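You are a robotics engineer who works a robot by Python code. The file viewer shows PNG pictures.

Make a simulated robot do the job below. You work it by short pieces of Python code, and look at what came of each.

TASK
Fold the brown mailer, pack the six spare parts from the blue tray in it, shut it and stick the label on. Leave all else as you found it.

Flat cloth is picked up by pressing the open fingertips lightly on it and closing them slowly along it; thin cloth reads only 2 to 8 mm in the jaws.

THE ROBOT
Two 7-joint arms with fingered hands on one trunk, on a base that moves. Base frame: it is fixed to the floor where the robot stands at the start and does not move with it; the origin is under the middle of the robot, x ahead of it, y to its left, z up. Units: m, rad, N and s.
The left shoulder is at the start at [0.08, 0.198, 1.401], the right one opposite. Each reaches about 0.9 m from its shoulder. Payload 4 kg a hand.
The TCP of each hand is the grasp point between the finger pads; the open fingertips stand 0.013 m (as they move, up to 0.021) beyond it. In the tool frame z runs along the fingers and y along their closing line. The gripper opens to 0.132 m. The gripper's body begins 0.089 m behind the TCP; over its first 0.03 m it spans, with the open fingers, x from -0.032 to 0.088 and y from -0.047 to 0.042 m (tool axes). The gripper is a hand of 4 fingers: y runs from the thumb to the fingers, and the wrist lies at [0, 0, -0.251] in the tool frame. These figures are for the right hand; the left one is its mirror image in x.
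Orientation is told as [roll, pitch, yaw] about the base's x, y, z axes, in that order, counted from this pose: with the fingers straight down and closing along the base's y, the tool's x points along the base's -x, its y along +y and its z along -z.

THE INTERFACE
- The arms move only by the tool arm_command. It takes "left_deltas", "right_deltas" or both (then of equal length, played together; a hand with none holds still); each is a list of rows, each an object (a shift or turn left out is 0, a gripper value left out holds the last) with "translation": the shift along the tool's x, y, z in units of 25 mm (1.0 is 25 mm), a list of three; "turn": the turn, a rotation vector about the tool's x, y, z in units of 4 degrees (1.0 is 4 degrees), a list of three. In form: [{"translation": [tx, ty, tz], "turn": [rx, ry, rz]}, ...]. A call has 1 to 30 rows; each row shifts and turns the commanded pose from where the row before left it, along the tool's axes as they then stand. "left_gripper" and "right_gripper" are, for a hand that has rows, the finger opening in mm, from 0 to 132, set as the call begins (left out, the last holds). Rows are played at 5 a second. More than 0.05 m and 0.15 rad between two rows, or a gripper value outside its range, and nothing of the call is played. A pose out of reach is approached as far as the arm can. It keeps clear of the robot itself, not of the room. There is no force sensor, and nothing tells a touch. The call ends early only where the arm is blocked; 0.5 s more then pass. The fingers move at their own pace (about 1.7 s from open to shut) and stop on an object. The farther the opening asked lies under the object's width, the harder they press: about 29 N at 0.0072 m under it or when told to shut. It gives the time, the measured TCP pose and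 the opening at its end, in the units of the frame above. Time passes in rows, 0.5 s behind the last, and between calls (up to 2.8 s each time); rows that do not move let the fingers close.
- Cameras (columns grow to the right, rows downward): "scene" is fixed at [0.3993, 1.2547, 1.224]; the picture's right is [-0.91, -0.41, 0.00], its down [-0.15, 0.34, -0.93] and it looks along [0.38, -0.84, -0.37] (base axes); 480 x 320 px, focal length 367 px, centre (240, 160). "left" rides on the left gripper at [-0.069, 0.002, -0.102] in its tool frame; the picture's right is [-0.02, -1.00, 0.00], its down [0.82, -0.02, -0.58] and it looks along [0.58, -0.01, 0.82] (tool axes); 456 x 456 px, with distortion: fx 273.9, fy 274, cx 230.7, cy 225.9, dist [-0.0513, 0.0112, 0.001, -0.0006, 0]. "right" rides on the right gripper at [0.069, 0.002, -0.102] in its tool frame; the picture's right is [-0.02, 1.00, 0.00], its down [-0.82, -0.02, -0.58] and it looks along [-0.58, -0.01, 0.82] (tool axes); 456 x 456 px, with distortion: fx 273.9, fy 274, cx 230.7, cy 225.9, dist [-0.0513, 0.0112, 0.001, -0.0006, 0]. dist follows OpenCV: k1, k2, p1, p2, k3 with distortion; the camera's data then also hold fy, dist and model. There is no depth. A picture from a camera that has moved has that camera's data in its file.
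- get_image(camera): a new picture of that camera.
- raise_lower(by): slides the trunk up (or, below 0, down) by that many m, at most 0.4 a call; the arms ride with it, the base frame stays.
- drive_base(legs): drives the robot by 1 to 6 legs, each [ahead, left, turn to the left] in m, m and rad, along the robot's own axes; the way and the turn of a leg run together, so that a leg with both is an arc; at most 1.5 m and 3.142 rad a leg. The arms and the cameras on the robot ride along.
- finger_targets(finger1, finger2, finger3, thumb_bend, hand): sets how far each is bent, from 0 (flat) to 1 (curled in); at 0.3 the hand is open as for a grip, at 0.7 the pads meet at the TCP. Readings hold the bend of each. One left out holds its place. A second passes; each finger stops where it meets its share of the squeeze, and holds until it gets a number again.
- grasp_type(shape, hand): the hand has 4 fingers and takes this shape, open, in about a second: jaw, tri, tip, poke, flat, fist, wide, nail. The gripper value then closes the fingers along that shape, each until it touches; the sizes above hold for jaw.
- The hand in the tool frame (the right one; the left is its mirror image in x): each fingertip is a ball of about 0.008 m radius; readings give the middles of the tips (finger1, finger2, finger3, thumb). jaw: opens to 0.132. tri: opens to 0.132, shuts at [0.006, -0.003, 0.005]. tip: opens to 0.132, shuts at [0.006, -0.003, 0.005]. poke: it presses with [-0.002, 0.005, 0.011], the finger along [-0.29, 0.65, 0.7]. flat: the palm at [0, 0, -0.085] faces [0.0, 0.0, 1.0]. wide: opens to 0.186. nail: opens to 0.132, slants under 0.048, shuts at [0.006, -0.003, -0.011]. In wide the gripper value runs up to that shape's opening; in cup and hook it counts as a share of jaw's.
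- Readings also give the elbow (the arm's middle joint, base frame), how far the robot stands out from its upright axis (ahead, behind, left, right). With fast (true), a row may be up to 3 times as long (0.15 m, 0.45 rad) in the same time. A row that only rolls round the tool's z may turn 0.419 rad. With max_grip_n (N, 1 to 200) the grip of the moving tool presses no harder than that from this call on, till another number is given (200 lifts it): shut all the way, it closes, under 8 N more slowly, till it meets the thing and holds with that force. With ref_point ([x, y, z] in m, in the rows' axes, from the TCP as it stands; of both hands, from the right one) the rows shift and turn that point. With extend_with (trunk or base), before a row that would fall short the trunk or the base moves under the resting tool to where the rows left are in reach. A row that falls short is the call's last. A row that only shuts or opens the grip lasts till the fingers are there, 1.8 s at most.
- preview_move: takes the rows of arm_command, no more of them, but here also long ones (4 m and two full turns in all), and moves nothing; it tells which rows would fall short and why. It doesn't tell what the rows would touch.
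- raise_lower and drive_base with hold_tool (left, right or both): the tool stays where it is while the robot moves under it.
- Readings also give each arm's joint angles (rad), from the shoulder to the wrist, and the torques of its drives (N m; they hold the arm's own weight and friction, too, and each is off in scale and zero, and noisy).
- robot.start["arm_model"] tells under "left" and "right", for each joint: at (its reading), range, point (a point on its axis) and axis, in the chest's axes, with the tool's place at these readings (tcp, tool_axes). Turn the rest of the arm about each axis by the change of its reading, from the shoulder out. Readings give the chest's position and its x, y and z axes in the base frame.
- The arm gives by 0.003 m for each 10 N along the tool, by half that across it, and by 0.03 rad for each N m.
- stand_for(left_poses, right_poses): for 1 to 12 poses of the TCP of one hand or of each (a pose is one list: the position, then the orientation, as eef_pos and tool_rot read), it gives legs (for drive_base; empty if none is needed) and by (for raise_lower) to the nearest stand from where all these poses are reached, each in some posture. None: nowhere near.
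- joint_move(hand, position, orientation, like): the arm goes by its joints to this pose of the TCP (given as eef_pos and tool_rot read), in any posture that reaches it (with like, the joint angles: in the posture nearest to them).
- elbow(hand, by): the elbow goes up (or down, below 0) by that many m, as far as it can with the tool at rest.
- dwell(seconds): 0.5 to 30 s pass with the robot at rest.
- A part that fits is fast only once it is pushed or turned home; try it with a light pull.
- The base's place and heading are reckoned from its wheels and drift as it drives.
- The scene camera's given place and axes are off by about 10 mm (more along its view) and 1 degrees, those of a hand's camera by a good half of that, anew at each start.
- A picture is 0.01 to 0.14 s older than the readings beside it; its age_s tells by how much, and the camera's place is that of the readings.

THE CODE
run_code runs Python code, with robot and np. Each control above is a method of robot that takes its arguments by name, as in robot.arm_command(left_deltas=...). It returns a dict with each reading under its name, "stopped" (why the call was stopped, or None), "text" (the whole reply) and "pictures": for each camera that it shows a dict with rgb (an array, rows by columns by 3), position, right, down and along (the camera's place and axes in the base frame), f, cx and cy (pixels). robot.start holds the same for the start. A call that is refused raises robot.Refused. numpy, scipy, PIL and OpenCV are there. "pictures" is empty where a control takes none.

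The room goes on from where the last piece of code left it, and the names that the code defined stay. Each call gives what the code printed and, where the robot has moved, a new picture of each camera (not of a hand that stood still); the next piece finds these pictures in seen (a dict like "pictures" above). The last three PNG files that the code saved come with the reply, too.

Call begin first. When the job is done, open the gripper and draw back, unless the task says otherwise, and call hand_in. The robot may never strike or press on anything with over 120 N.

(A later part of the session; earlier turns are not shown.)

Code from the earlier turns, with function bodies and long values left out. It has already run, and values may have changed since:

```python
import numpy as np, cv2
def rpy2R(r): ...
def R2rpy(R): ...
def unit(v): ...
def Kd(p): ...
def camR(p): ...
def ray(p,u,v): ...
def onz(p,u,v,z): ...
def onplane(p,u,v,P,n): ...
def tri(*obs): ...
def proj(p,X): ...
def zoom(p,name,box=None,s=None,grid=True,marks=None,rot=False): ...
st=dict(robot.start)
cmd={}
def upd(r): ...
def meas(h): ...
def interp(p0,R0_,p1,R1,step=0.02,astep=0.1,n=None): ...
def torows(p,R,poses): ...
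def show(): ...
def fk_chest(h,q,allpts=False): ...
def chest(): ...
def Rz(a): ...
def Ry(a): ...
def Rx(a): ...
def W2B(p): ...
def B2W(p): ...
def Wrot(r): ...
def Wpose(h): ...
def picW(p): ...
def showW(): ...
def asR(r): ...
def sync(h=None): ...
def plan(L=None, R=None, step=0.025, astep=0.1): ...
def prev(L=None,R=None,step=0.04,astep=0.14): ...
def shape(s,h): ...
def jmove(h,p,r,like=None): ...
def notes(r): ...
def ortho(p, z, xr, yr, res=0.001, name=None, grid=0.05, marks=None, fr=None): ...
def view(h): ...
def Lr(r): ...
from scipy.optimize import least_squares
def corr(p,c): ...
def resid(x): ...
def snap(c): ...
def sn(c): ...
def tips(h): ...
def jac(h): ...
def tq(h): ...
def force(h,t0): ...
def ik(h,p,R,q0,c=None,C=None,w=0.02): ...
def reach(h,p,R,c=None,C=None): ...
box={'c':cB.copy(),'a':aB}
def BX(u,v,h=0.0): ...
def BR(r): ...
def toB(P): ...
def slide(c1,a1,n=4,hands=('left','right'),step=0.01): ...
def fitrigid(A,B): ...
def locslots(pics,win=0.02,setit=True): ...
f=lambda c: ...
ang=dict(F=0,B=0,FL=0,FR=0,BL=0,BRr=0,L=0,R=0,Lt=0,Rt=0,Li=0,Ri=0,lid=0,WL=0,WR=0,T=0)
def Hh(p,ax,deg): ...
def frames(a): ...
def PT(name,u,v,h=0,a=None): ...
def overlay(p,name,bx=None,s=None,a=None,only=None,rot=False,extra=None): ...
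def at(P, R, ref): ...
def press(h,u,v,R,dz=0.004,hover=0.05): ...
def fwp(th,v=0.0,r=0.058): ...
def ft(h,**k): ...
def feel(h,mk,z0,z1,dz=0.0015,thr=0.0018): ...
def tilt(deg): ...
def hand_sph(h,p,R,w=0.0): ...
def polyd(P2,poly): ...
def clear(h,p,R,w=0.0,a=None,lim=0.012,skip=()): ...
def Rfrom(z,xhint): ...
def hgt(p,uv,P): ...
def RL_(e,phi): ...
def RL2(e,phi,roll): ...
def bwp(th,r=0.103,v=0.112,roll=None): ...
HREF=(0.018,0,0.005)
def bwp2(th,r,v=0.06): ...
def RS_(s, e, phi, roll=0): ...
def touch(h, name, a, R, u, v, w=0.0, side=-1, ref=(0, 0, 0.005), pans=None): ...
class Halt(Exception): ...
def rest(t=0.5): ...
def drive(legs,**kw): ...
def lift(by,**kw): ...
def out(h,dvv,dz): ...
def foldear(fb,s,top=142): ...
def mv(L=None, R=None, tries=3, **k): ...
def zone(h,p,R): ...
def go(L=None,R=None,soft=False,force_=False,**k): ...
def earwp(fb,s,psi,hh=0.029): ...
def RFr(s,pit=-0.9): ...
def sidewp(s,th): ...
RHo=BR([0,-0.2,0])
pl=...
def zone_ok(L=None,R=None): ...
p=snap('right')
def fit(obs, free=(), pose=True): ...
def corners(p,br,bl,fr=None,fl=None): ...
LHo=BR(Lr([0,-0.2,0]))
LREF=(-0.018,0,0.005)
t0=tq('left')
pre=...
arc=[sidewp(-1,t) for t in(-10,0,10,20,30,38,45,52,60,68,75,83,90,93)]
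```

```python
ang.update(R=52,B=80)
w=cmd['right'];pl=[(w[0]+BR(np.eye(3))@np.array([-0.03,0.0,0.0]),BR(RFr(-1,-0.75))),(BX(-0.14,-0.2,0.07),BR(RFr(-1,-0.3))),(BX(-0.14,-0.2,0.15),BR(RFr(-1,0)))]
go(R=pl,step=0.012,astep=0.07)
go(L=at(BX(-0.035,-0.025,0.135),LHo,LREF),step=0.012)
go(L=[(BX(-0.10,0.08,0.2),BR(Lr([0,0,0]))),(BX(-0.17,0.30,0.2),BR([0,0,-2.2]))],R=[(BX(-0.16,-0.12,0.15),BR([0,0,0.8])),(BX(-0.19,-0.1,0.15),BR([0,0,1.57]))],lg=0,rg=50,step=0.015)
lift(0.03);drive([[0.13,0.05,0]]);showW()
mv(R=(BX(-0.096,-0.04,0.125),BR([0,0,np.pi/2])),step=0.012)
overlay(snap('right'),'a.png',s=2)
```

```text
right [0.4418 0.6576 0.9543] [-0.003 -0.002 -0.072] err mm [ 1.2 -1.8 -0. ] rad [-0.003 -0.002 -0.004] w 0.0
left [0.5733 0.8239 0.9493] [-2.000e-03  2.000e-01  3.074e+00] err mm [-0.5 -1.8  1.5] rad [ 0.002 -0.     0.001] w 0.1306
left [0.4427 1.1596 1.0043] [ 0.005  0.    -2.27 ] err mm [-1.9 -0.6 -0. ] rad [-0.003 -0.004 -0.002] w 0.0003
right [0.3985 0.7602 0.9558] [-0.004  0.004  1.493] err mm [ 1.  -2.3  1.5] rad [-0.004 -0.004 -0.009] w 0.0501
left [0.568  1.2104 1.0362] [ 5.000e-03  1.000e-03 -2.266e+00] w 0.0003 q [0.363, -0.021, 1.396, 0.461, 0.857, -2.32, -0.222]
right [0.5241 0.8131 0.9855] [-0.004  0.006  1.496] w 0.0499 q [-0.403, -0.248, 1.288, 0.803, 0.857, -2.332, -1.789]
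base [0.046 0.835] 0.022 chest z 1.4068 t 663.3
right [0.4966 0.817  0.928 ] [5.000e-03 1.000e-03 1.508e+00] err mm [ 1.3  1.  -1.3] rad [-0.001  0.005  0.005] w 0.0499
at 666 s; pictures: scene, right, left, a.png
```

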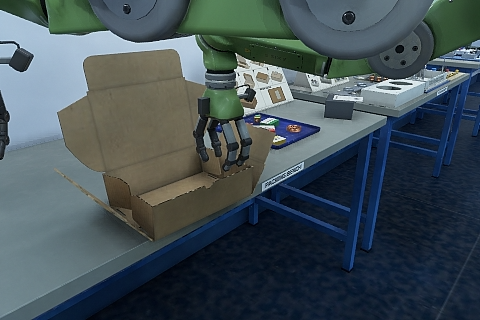

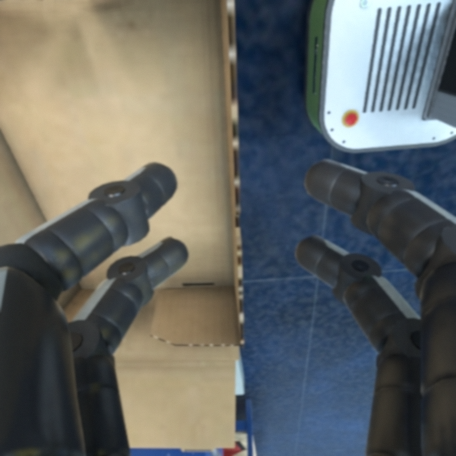

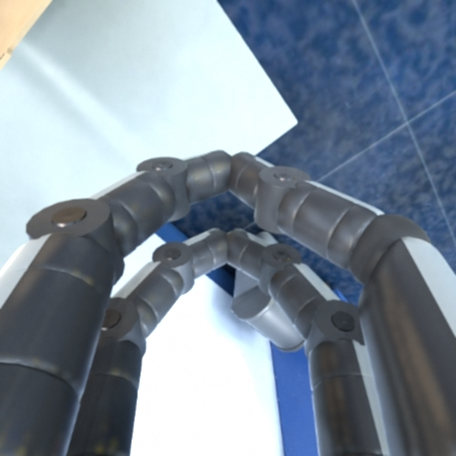

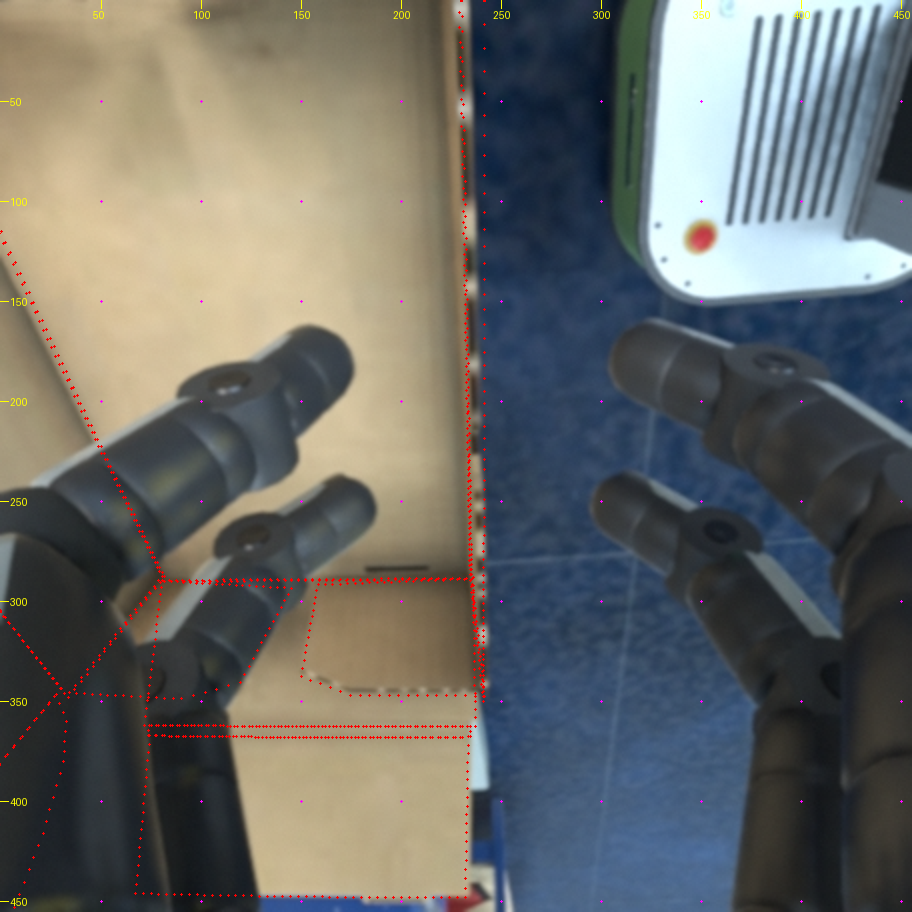

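```python
go(R=(BX(-0.0945,-0.04,0.055),None),step=0.015)
go(R=[(None,None)],rg=0);rest()
slide([0.628,0.86],0.014,hands=('right',),n=3)
go(R=[(None,None)],rg=50);rest()
go(R=(BX(-0.0945,-0.04,0.13),None),step=0.012)
go(R=[(BX(-0.10,-0.03,0.15),BR([0,0,0.8])),(BX(-0.13,-0.02,0.16),BR([0,0.0,0]))],L=(BX(-0.09,0.36,0.15),RS_(1,55,0)),step=0.015,astep=0.08)
shape('wide','right')
drive([[0.115,0.025,-0.008]]);lift(-0.02)
mv(R=(BX(-0.02,0.0,0.15),BR([0,0.05,0])),step=0.01);rest()
p=snap('right');overlay(p,'a.png',s=2);showW()
```

```text
right [0.4991 0.8171 0.8581] [0.007 0.002 1.506] err mm [ 2.3  1.2 -1.2] rad [-0.002  0.007  0.003] w 0.0499
right [0.498  0.8183 0.859 ] [ 5.000e-03 -1.000e-03  1.506e+00] err mm [ 1.1  2.4 -0.3] rad [0.001 0.005 0.003] w 0.0015
right [0.536  0.8196 0.8581] [0.004 0.002 1.584] err mm [ 1.9  0.9 -1.2] rad [-0.002  0.004 -0.001] w 0.001
right [0.5356 0.8197 0.8584] [2.000e-03 1.000e-03 1.584e+00] err mm [ 1.6  1.  -0.9] rad [-0.001  0.002 -0.001] w 0.0502
right [0.5341 0.8202 0.9338] [1.000e-03 3.000e-03 1.584e+00] err mm [ 0.1  1.5 -0.5] rad [-0.003  0.001 -0.001] w 0.0504
left [0.5326 1.2198 0.9535] [-0.003 -0.609 -1.555] err mm [-0.3  1.1 -0.8] rad [0.002 0.002 0.   ] w 0.0003
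right [0.4986 0.8393 0.9631] [0.001 0.001 0.012] err mm [ 0.3  1.1 -1.2] rad [ 0.001  0.001 -0.002] w 0.0504
right [0.6098 0.8579 0.9539] [0.002 0.044 0.014] err mm [ 1.8 -1.8 -0.4] rad [ 0.002 -0.006 -0.   ] w 0.1854
left [0.65   1.2407 0.9333] [-0.003 -0.609 -1.565] w 0.0003 q [0.667, 0.278, 1.025, 0.192, 1.375, -2.37, 0.272]
right [0.6098 0.8579 0.9537] [0.002 0.043 0.016] w 0.1854 q [-0.466, -0.349, 1.562, 0.529, 0.813, -2.224, -0.314]
base [0.166 0.864] 0.012 chest z 1.3715 t 687.2
at 687 s; pictures: scene, right, left, a.png
```

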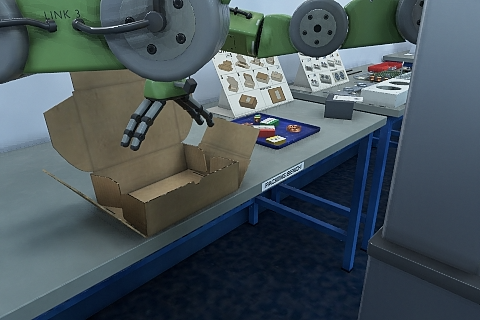

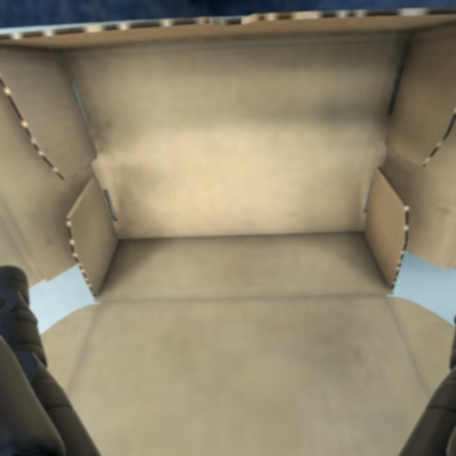

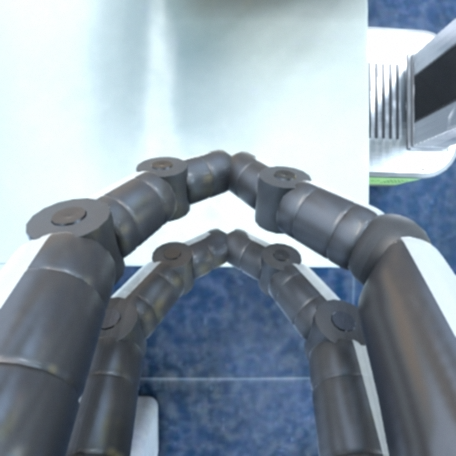

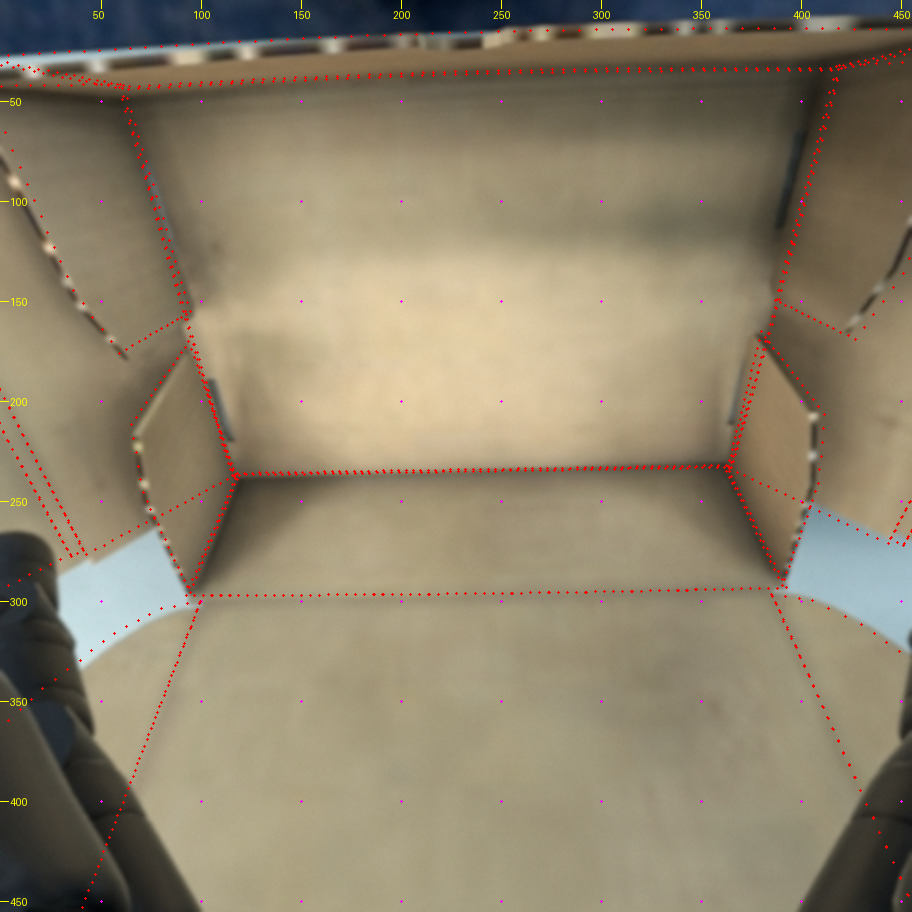

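```python
fit(corners(p,(118,239),(364,231),(65,49),(413,33)))
def sa(s,al,be):
    n='L' if s>0 else 'R';return {n:al,n+'t':be/2,n+'i':be/2}
def inwp(s,h,al,be,R,r,u=0.0):
    n='L' if s>0 else 'R';return touch(h,n+'i',sa(s,al,be),R,u,s*(0.2245+r))
R1=[(42,0,15,0.045),(52,0,15,0.045),(65,10,18,0.045),(78,20,22,0.047),(88,30,27,0.048),(91,45,32,0.048),(91,60,36,0.046),(91,75,39,0.043),(91,90,42,0.04)]
for al,be,e,r_ in R1:
    w=inwp(1,'left',al,be,RS_(1,e,0),r_,-0.015);print(al,be,toB(w[0]).round(3),clear('left',*w,a=sa(1,al,be),lim=0.008),np.round(zone('left',*w),2))
shape('jaw','right')
press('right',-0.01,-0.035,BR([0,0,0]),dz=0.008,hover=0.12)
print(clear('right',*Wpose('right'),0.132,a=sa(1,90,90),lim=0.03))
path=[inwp(1,'left',al,be,RS_(1,e,0),r_,-0.015) for al,be,e,r_ in R1]
app=[(path[0][0]+0.04*Rz(box['a'])[:,1],path[0][1]),path[0]]
prev(L=app+path)
```

```text
box [0.6288 0.8598] 0.0288 {} res [ 2.5 -0.7 -0.7  0.5 -1.3 -0.4  0.   0.3]
42 0 [-0.015  0.257  0.069] {'Li': ('tip', 0)} [0.46 0.69]
52 0 [-0.015  0.242  0.089] {'Li': ('tip', 0)} [0.45 0.66]
65 10 [-0.015  0.209  0.117] {'Li': ('tip', 0)} [0.43 0.59]
78 20 [-0.015  0.167  0.133] {'Li': ('tip', 0)} [0.41 0.5 ]
88 30 [-0.015  0.131  0.133] {'Li': ('tip', 0)} [0.39 0.39]
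91 45 [-0.015  0.114  0.13 ] {'Li': ('tip', 0)} [0.38 0.33]
91 60 [-0.015  0.107  0.123] {'Li': ('tip', 0)} [0.38 0.28]
91 75 [-0.015  0.101  0.116] {'Li': ('tip', 0)} [0.37 0.25]
91 90 [-0.015  0.097  0.108] {'Li': ('tip', 0)} [0.37 0.21]
right [0.6215 0.8233 0.8146] [-0.001 -0.004  0.029] err mm [ 1.7 -1.2  6.3] rad [-0.001 -0.004  0.   ] w 0.1315
force [  4.8   0.5 -13.9]
{'table': ('tip', -1), 'base': ('tip', -3), 'F': ('cam', 22), 'BRr': ('fing0', 13), 'FR': ('tip', 14), 'R': ('tip', 21)}
left hand would fall short: row 6 (row 6: the arm is stretched; short by 0.006 m and 0.035 rad; another posture of the arm reaches the last pose; with extend_with the robot looks for a place from which the rows are in reach)
at 693 s; pictures: scene, right
```

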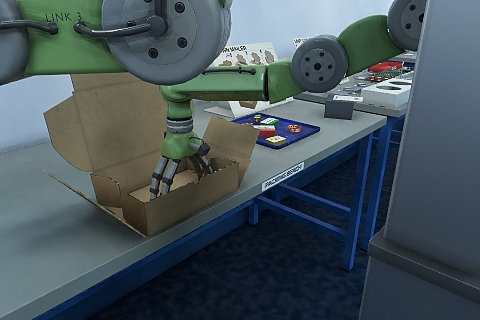

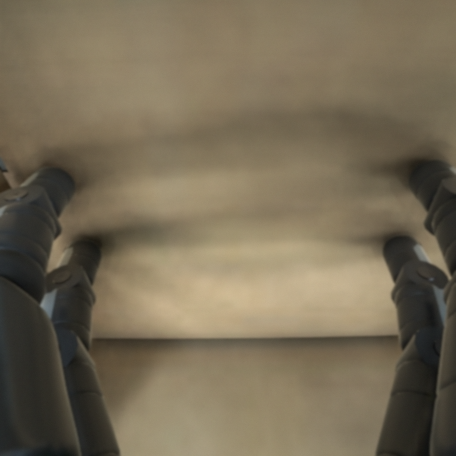

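```python
R1=[(42,0,22,-14,0.045),(52,0,22,-14,0.045),(65,10,22,-10,0.045),(78,20,24,-5,0.047),(88,30,27,0,0.048),(91,45,32,0,0.048),(91,60,36,0,0.046),(91,75,39,0,0.043),(91,90,42,0,0.04)]
def R1path(s,u=-0.015):
    h='left' if s>0 else 'right';return [inwp(s,h,al,be,RS_(s,e,ph),r_,u) for al,be,e,ph,r_ in R1]
path=R1path(1);app=[(path[0][0]+0.04*Rz(box['a'])[:,1]+[0,0,0.005],path[0][1]),path[0]]
print([c for c in[clear('left',*w,lim=0.005) for w in plan(L=app)['left']] if c])
if prev(L=app+path):
    go(L=app,step=0.012,astep=0.07);go(L=path[1:6],step=0.007)
    overlay(snap('scene'),'a.png',(0,60,320,320),s=4,a=sa(1,91,45));overlay(snap('left'),'b.png',s=2,a=sa(1,91,45),only=('L','Li','F','B','base'))
```

```text
[]
every row is in reach
left [0.6053 1.1179 0.8733] [ 0.01  -1.186 -1.306] err mm [0.  0.4 0.5] rad [ 0.002 -0.003  0.001] w 0.0003
left [0.6125 0.9766 0.9356] [ 0.006 -1.007 -1.541] err mm [2.  3.1 1.6] rad [ 0.005 -0.003  0.006] w 0.0003
at 702 s; pictures: scene, left, a.png, b.png
```

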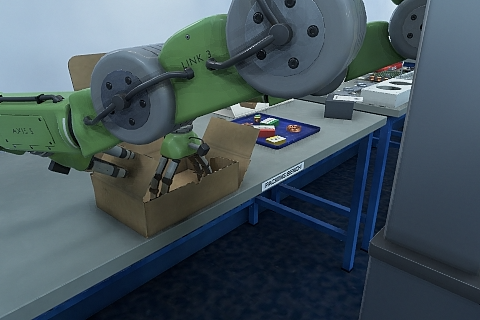

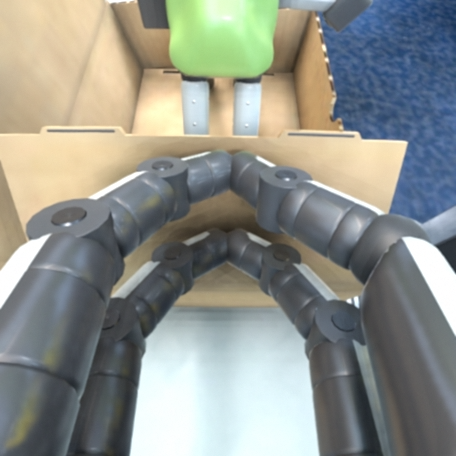

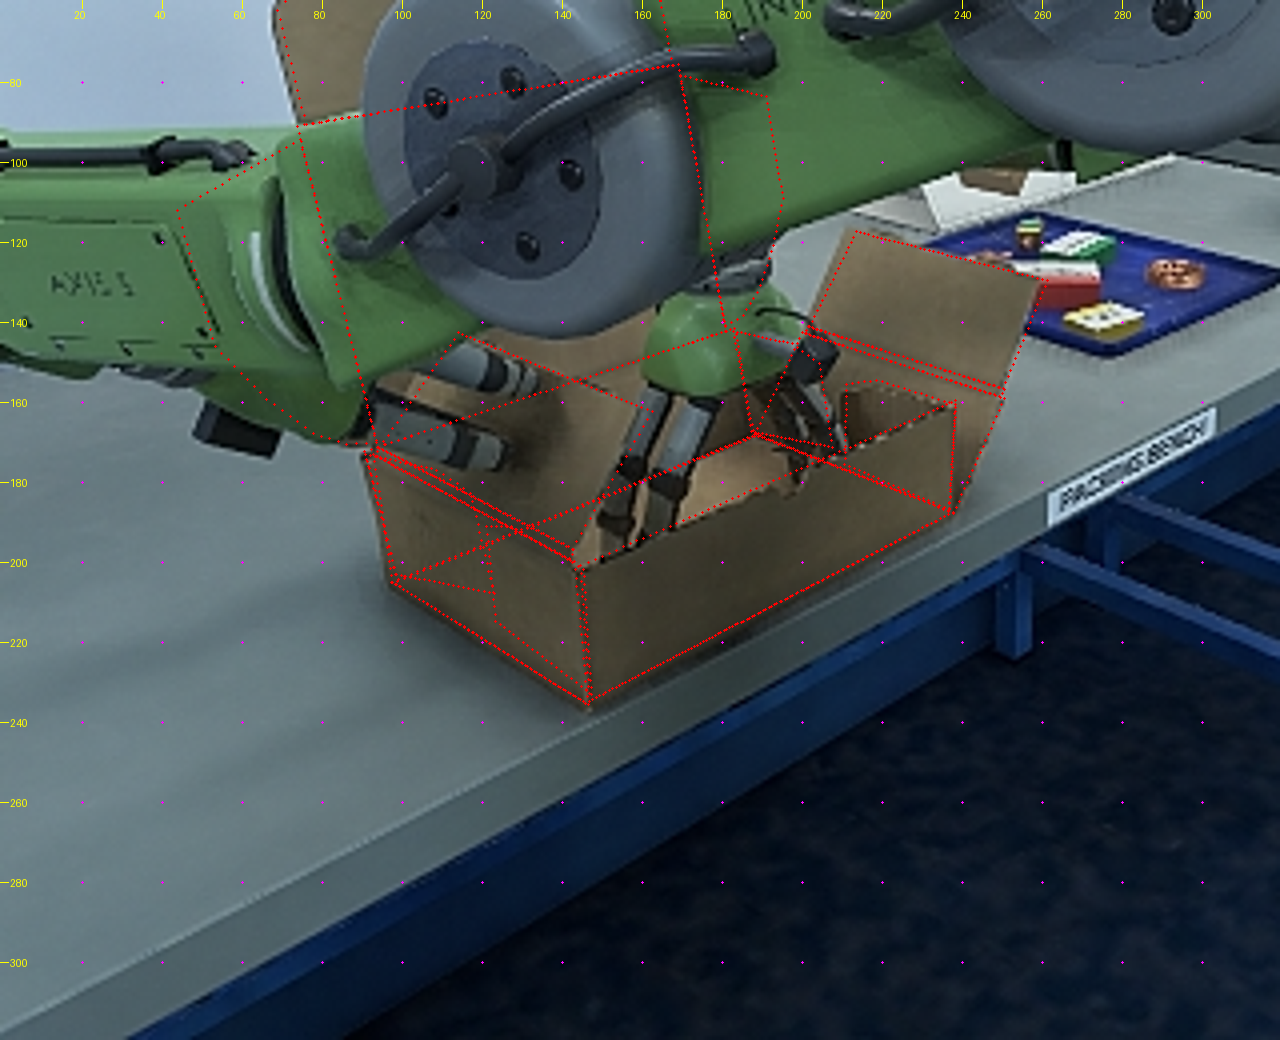

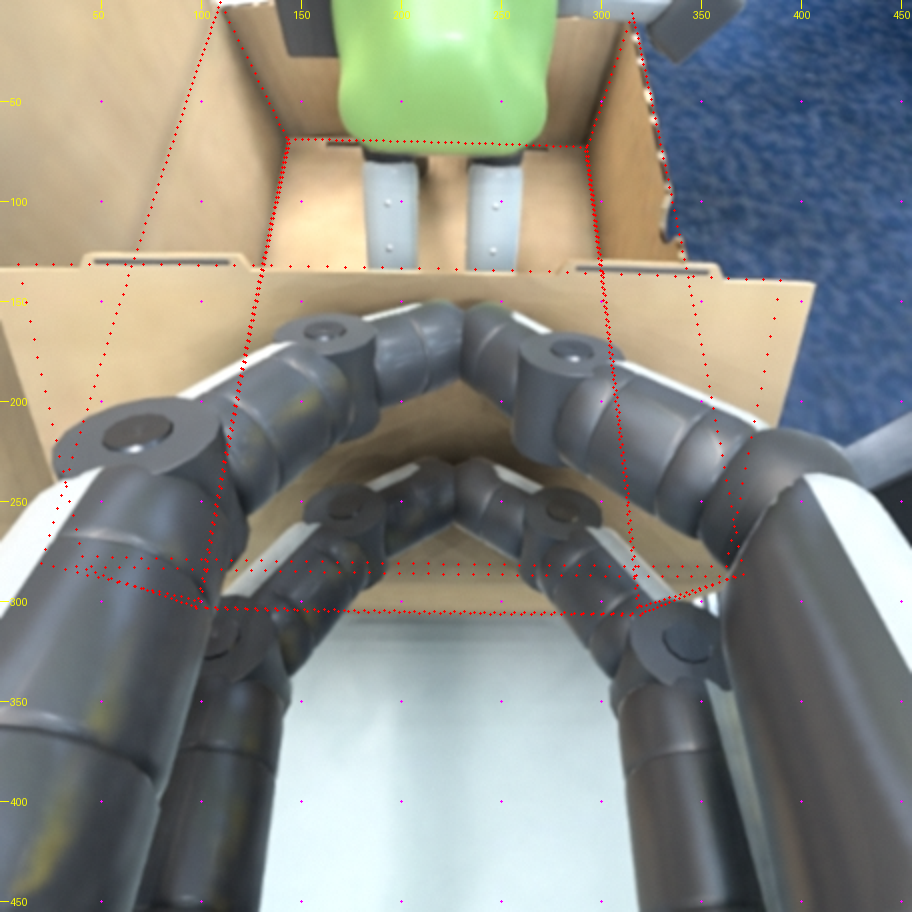

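```python
go(L=path[6:],step=0.006)
overlay(snap('scene'),'a.png',(0,60,320,320),s=4,a=sa(1,91,90));overlay(snap('left'),'b.png',s=2,a=sa(1,91,90),only=('L','Li','F','B','base'))
```

```text
left [0.6129 0.958  0.9139] [ 0.008 -0.833 -1.548] err mm [1.9 1.7 1.6] rad [ 0.005 -0.005 -0.   ] w 0.0003
at 704 s; pictures: scene, left, a.png, b.png
```

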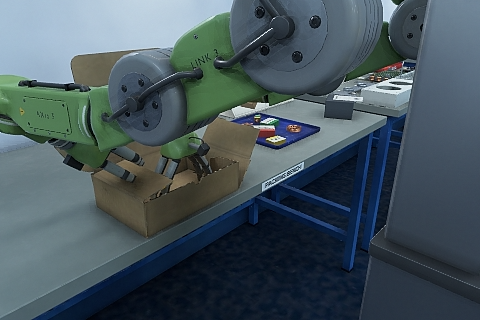

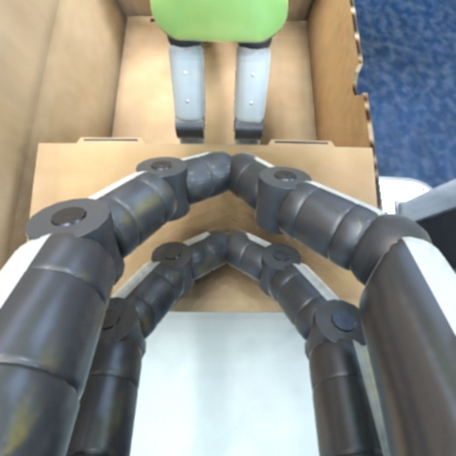

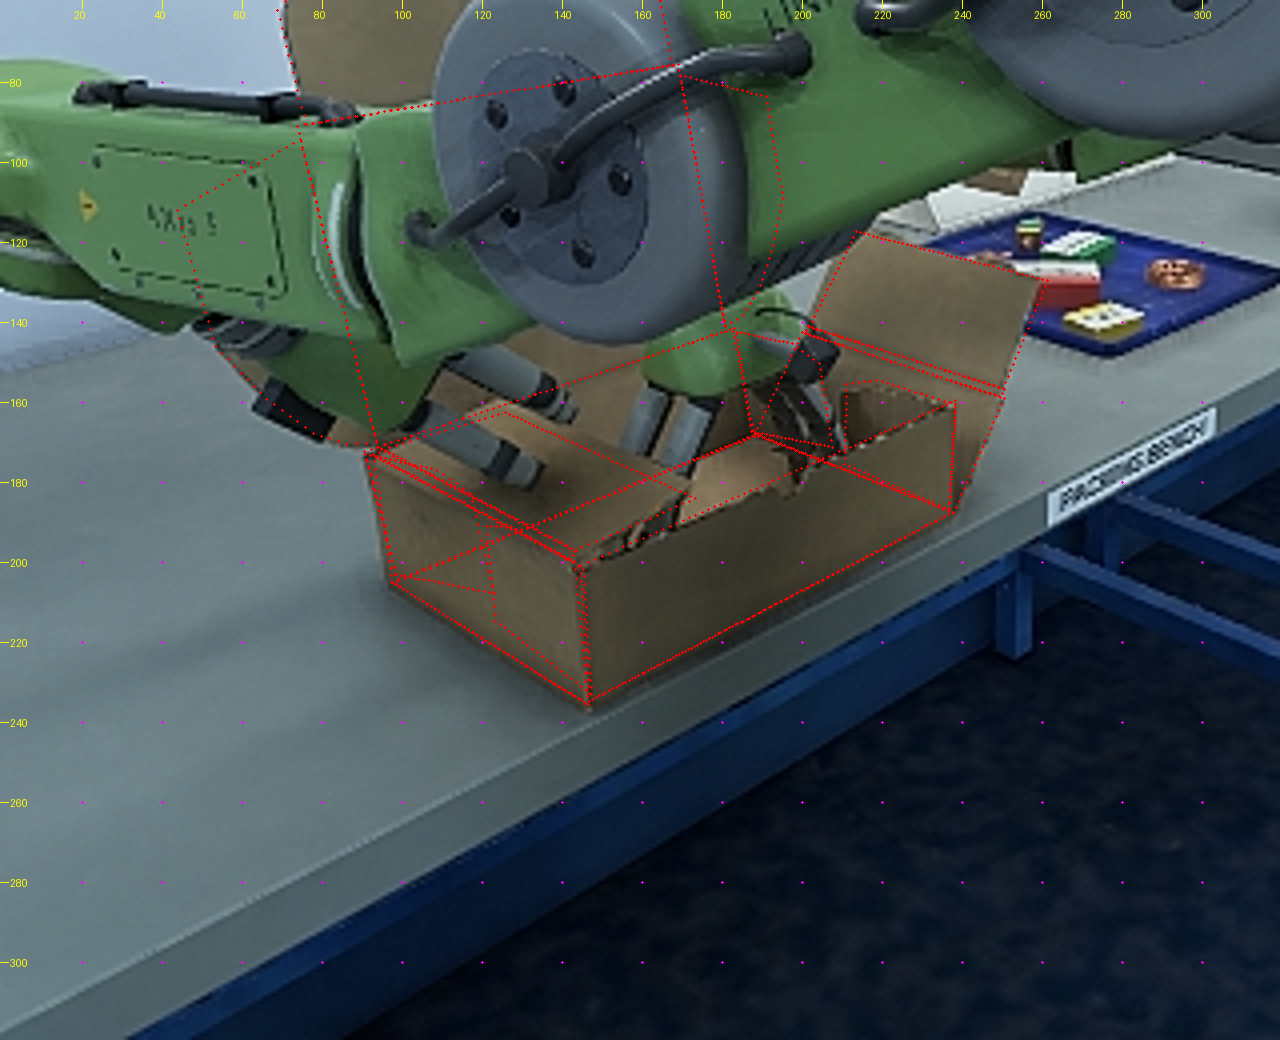

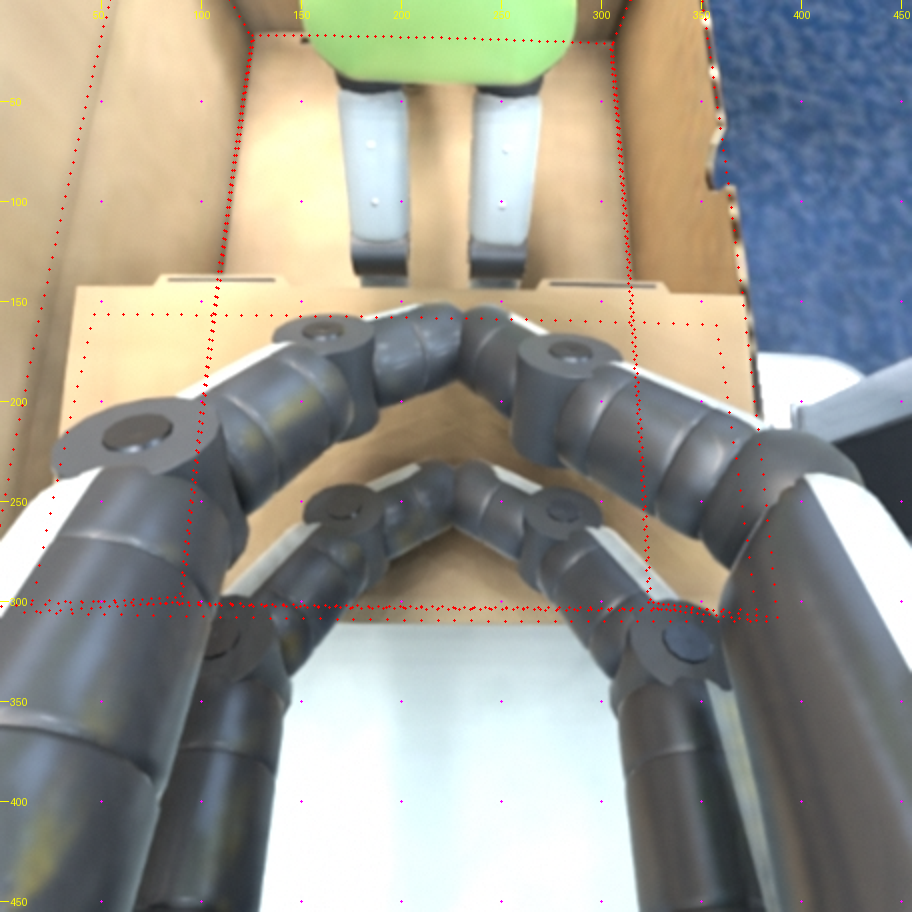

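```python
go(L=(cmd['left'][0]-[0,0,0.003],None),step=0.003)
def hh(wl,wr,ol=0,orr=0):
    A,ra,Na=hand_sph('left',*wl,ol);B_,rb,Nb=hand_sph('right',*wr,orr);D=np.linalg.norm(A[:,None]-B_[None],axis=2)-ra[:,None]-rb[None];i,j=np.unravel_index(D.argmin(),D.shape);return round(D.min()*1000),str(Na[i]),str(Nb[j])
def RI(s,lean): # inner pusher for side s (the other hand), closing along v, leaning away from the wall, camera toward the robot
    return BR(Rx(s*np.radians(lean))@(rpy2R([0,0,0])@(np.eye(3) if s>0 else Rz(np.pi))))
def R2wp(s,be,u=None,push=0.0):
    h='right' if s>0 else 'left';lean=np.interp(be,[90,140,180],[38,42,48]);r=np.interp(be,[90,120,180],[0.064,0.06,0.055])
    if u is None: u=np.interp(be,[95,125],[0.028,0.008])
    p,R=inwp(s,h,91,be,RI(s,lean),r,u);return (p+s*push*Rz(box['a'])[:,1],R)
print(RI(1,40)[:,2])
for be in(70,90,105,120,135,150,165,180):
    w=R2wp(1,be);print(be,toB(w[0]).round(3),clear('right',*w,a=sa(1,91,be),lim=0.012),hh(cmd['left'],w),np.round(zone('right',*w),2))
stopw=touch('left','L',sa(1,91,180),RS_(1,40,0),0.0,0.139+0.054);print(toB(stopw[0]),toB(hand_sph('left',*stopw)[0][hand_sph('left',*stopw)[2]=='tip']).round(3),[hh(stopw,R2wp(1,b)) for b in(90,135,180)])
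```

```text
left [0.6129 0.9569 0.9111] [ 0.008 -0.833 -1.548] err mm [1.9 0.6 1.8] rad [ 0.005 -0.005 -0.   ] w 0.0003
[-0.0185014   0.64252129 -0.76604444]
70 [0.028 0.076 0.125] {'Li': ('fing0', 0)} (-9, 'fing1', 'tip') [ 0.43 -0.27]
90 [0.028 0.066 0.099] {'Li': ('fing0', 0)} (-4, 'fing1', 'fing1') [ 0.43 -0.25]
105 [0.021 0.067 0.08 ] {'Li': ('tip', 0)} (-4, 'fing0', 'fing1') [ 0.42 -0.24]
120 [0.011 0.073 0.063] {'Li': ('tip', 0)} (-9, 'tip', 'fing2') [ 0.41 -0.25]
135 [0.008 0.082 0.049] {'Li': ('tip', 0)} (-5, 'tip', 'fing2') [ 0.41 -0.27]
150 [0.008 0.092 0.039] {'Li': ('tip', 0)} (-3, 'tip', 'fing1') [ 0.41 -0.28]
165 [0.008 0.104 0.031] {'BL': ('fing1', 3), 'FL': ('fing1', 10), 'Li': ('tip', 0)} (-8, 'tip', 'fing2') [ 0.41 -0.29]
180 [0.008 0.114 0.027] {'table': ('fing1', 9), 'base': ('fing1', 7), 'BL': ('fing1', -6), 'FL': ('fing1', 0), 'L': ('fing1', 5), 'Li': ('fing1', 0)} (-9, 'tip', 'fing2') [ 0.41 -0.3 ]
[5.68777479e-17 1.62012494e-01 5.67569916e-02] [[-0.005  0.147  0.067]
 [ 0.005  0.147  0.067]
 [-0.005  0.17   0.04 ]
 [ 0.005  0.17   0.04 ]] [(63, 'tip', 'tip'), (37, 'tip', 'fing1'), (14, 'tip', 'fing1')]
at 705 s; pictures: scene, left
```

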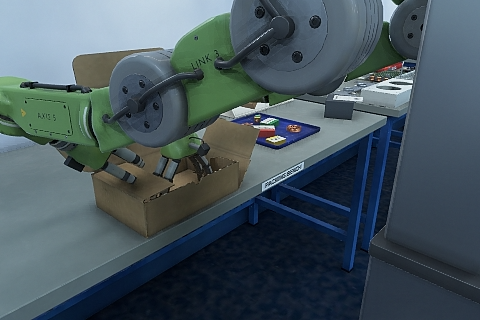

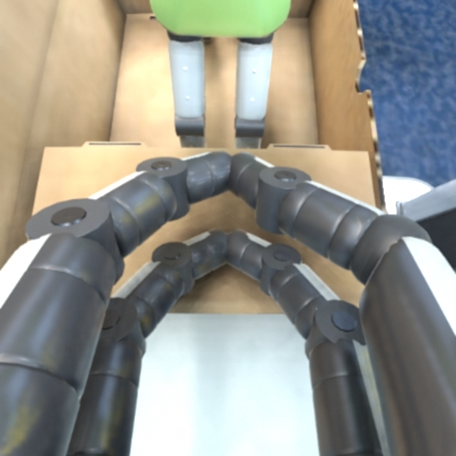

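```python
w90=R2wp(1,88,u=0.047);above=(w90[0]+[0,0,0.025]-0.012*Rz(box['a'])[:,1],w90[1])
print(hh(cmd['left'],w90),hh(cmd['left'],above),clear('right',*above,a=sa(1,91,86),lim=0.03))
go(R=(BX(-0.01,-0.042,0.03),None),step=0.008)
go(R=(BX(-0.005,-0.042,0.06),None),rg=0,step=0.003);rest()
pl=[(BX(0.01,-0.02,0.125),RI(1,15)),above]
print([hh(cmd['left'],w) for w in plan(R=pl)['right']])
go(R=pl,step=0.012,astep=0.07)
overlay(snap('left'),'b.png',s=2,a=sa(1,91,86),only=('L','Li','F','B','base'))
```

```text
(8, 'fing1', 'fing1') (18, 'fing1', 'fing0') {'lid': ('back', 27), 'Li': ('tip', 24)}
right [0.6206 0.8161 0.8344] [0.001 0.001 0.029] err mm [ 0.6 -1.4  0.1] rad [0.001 0.001 0.   ] w 0.1317
right [0.625  0.8169 0.8639] [0.001 0.001 0.029] err mm [-0.  -0.8 -0.4] rad [0.001 0.001 0.   ] w 0.0665
[(70, 'tip', 'fing2'), (70, 'tip', 'fing1'), (69, 'tip', 'fing1'), (56, 'tip', 'fing1'), (46, 'fing0', 'fing1'), (36, 'fing0', 'fing1'), (26, 'fing1', 'fing0'), (18, 'fing1', 'fing0')]
right [0.6752 0.9147 0.9302] [0.663 0.002 0.031] err mm [ 1.1 -1.3 -0.4] rad [-0.     0.002  0.002] w 0.0
at 713 s; pictures: scene, right, b.png
```

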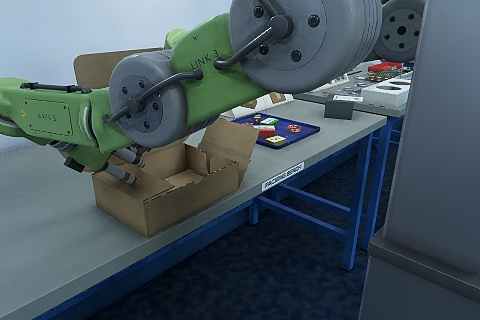

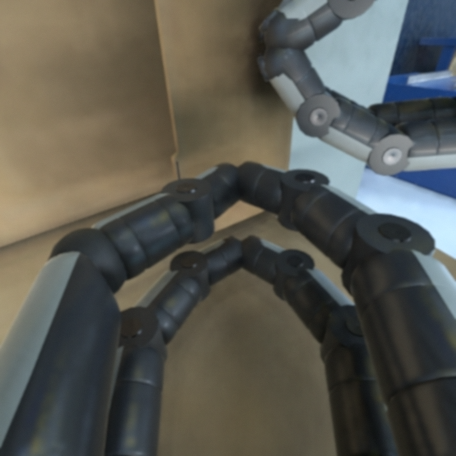

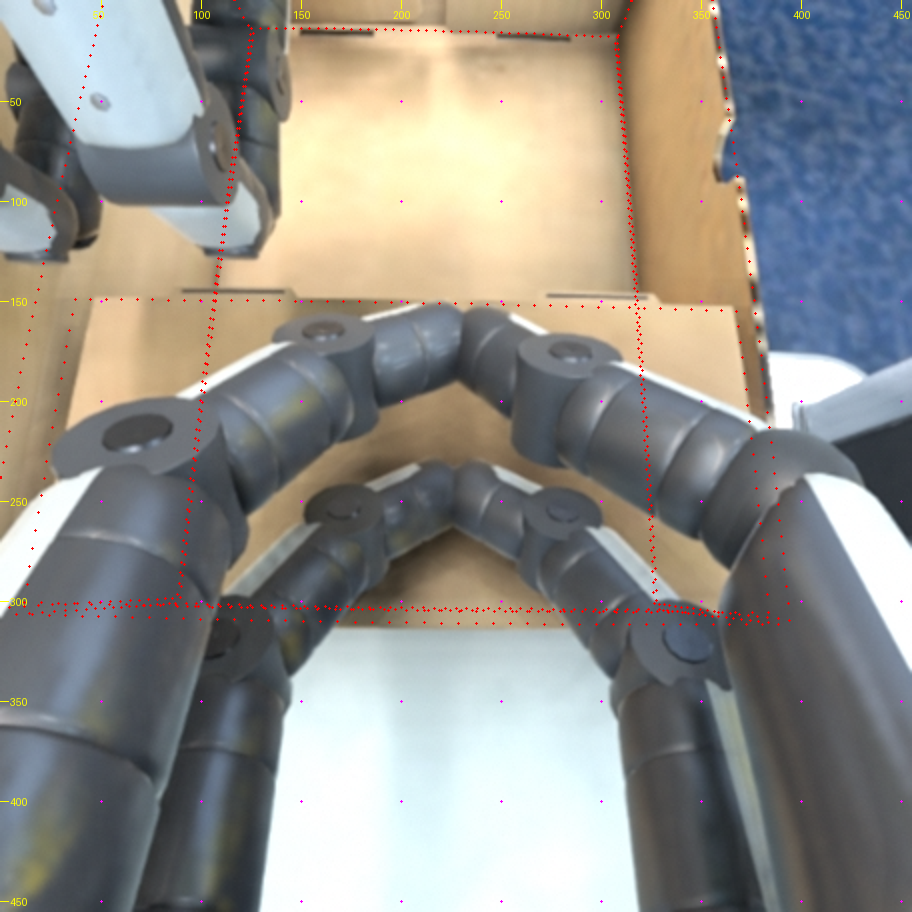

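```python
def R2wp(s,be,u=None,push=0.0):
    h='right' if s>0 else 'left';lean=np.interp(be,[90,140,180],[38,42,50]);r=np.interp(be,[90,120,180],[0.052,0.055,0.056])
    if u is None: u=np.interp(be,[100,150],[0.05,0.012])
    p,R=inwp(s,h,91,be,RI(s,lean),r,u);return (p+s*push*Rz(box['a'])[:,1],R)
w=R2wp(1,93,u=0.054);print(hh(cmd['left'],w),hh(cmd['left'],(w[0]+[0,0,0.02],w[1])))
go(R=[(w[0]+[0,0,0.02],w[1]),w],step=0.005)
dv=Rz(box['a'])[:,1]
go(L=[(cmd['left'][0]+[0,0,0.012]+0.004*dv,None)],step=0.004)
overlay(snap('left'),'a.png',s=2,a=sa(1,91,93),only=('L','Li','F','B','base'))
stopw=touch('left','L',sa(1,91,180),RS_(1,40,0),0.0,0.139+0.054)
go(L=[(BX(-0.008,0.18,0.115),stopw[1]),(stopw[0]+0.022*dv,stopw[1])],step=0.012)
overlay(snap('left'),'b.png',s=2,a=sa(1,91,93),only=('L','Li','F','B','base'))
```

```text
(11, 'fing1', 'fing1') (9, 'fing1', 'fing1')
right [0.6827 0.9379 0.9   ] [ 0.667 -0.005  0.032] err mm [ 2.2 -0.9  0.4] rad [-0.    -0.005  0.003] w 0.0
left [0.6134 0.9615 0.9205] [ 0.006 -0.832 -1.544] err mm [ 2.5  1.2 -0.8] rad [ 0.006 -0.004  0.002] w 0.0003
left [0.625  1.0467 0.8602] [-1.000e-03 -8.680e-01 -1.541e+00] err mm [ 1.5  3.  -0.9] rad [0.005 0.001 0.   ] w 0.0003
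at 720 s; pictures: scene, right, left, a.png, b.png
```

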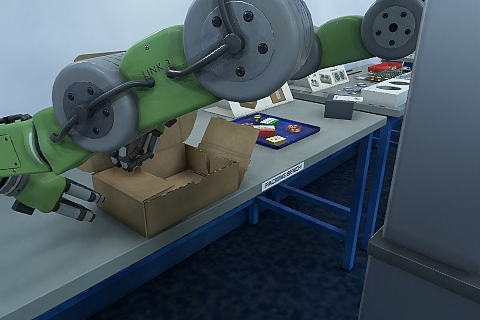

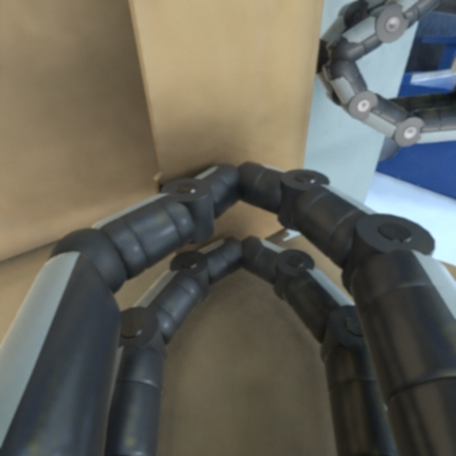

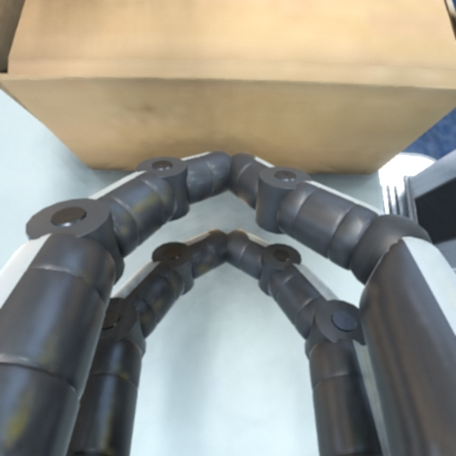

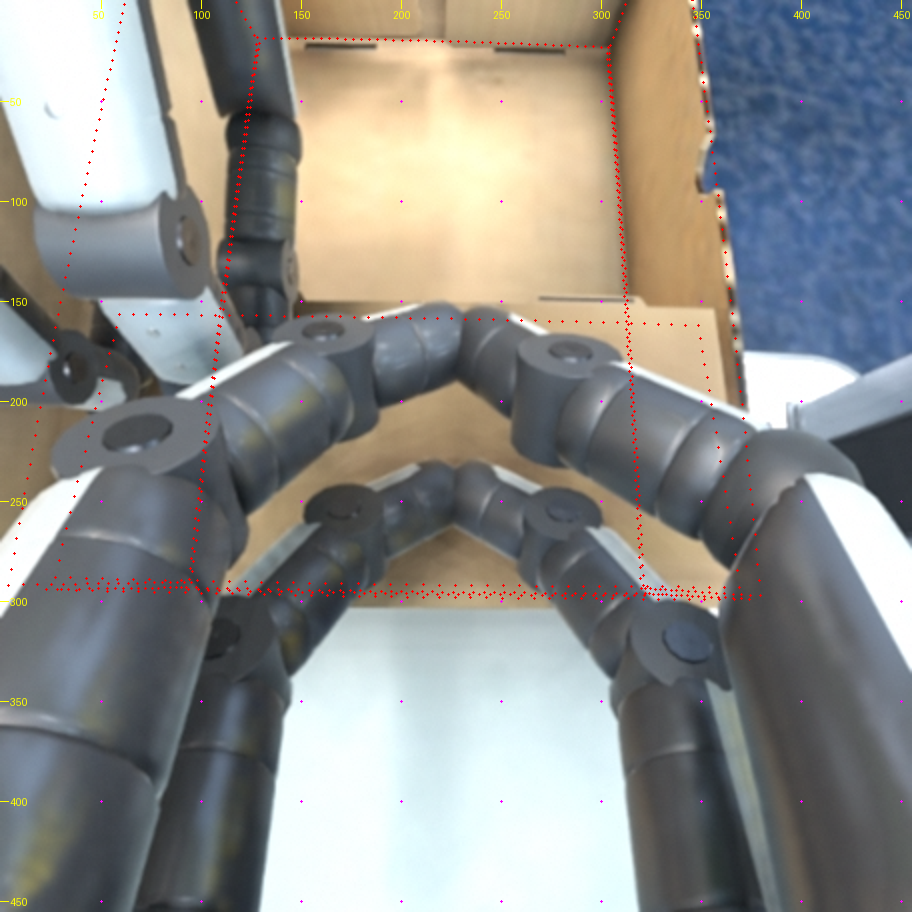

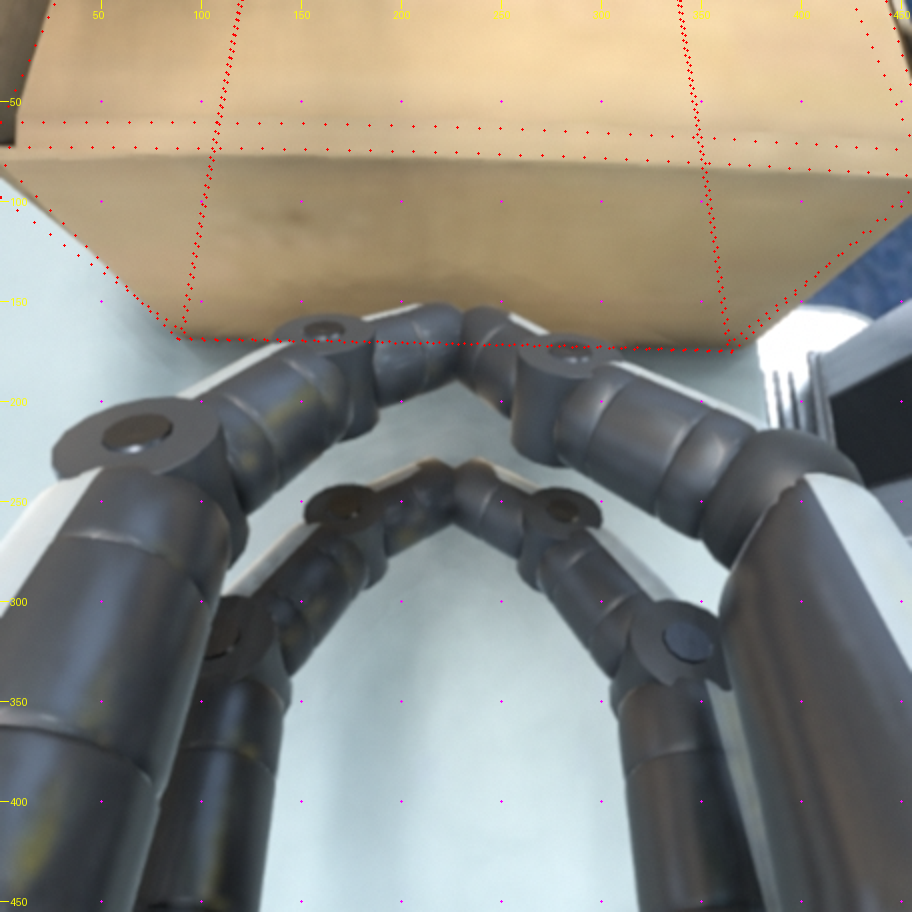

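```python
go(L=(stopw[0]-0.001*dv,stopw[1]),step=0.005)
t0=tq('right')
go(R=[R2wp(1,b) for b in(100,110,120,130,140,150)],step=0.005);print(force('right',t0))
overlay(snap('right'),'a.png',s=2,a=sa(1,91,150),only=('L','Li','F','B','base'))
overlay(snap('scene'),'b.png',(0,60,320,320),s=4,a=sa(1,91,150))
```

```text
left [0.6257 1.0204 0.8603] [-0.003 -0.866 -1.539] err mm [ 1.5 -0.3 -0.8] rad [0.007 0.002 0.001] w 0.0003
right [0.6408 0.9514 0.8451] [ 0.762 -0.001  0.023] err mm [ 2.7 -1.7  0.3] rad [-0.006 -0.001 -0.006] w 0.0
[-3.41174663  1.82204986 -1.4184443 ]
at 725 s; pictures: scene, right, left, a.png, b.png
```

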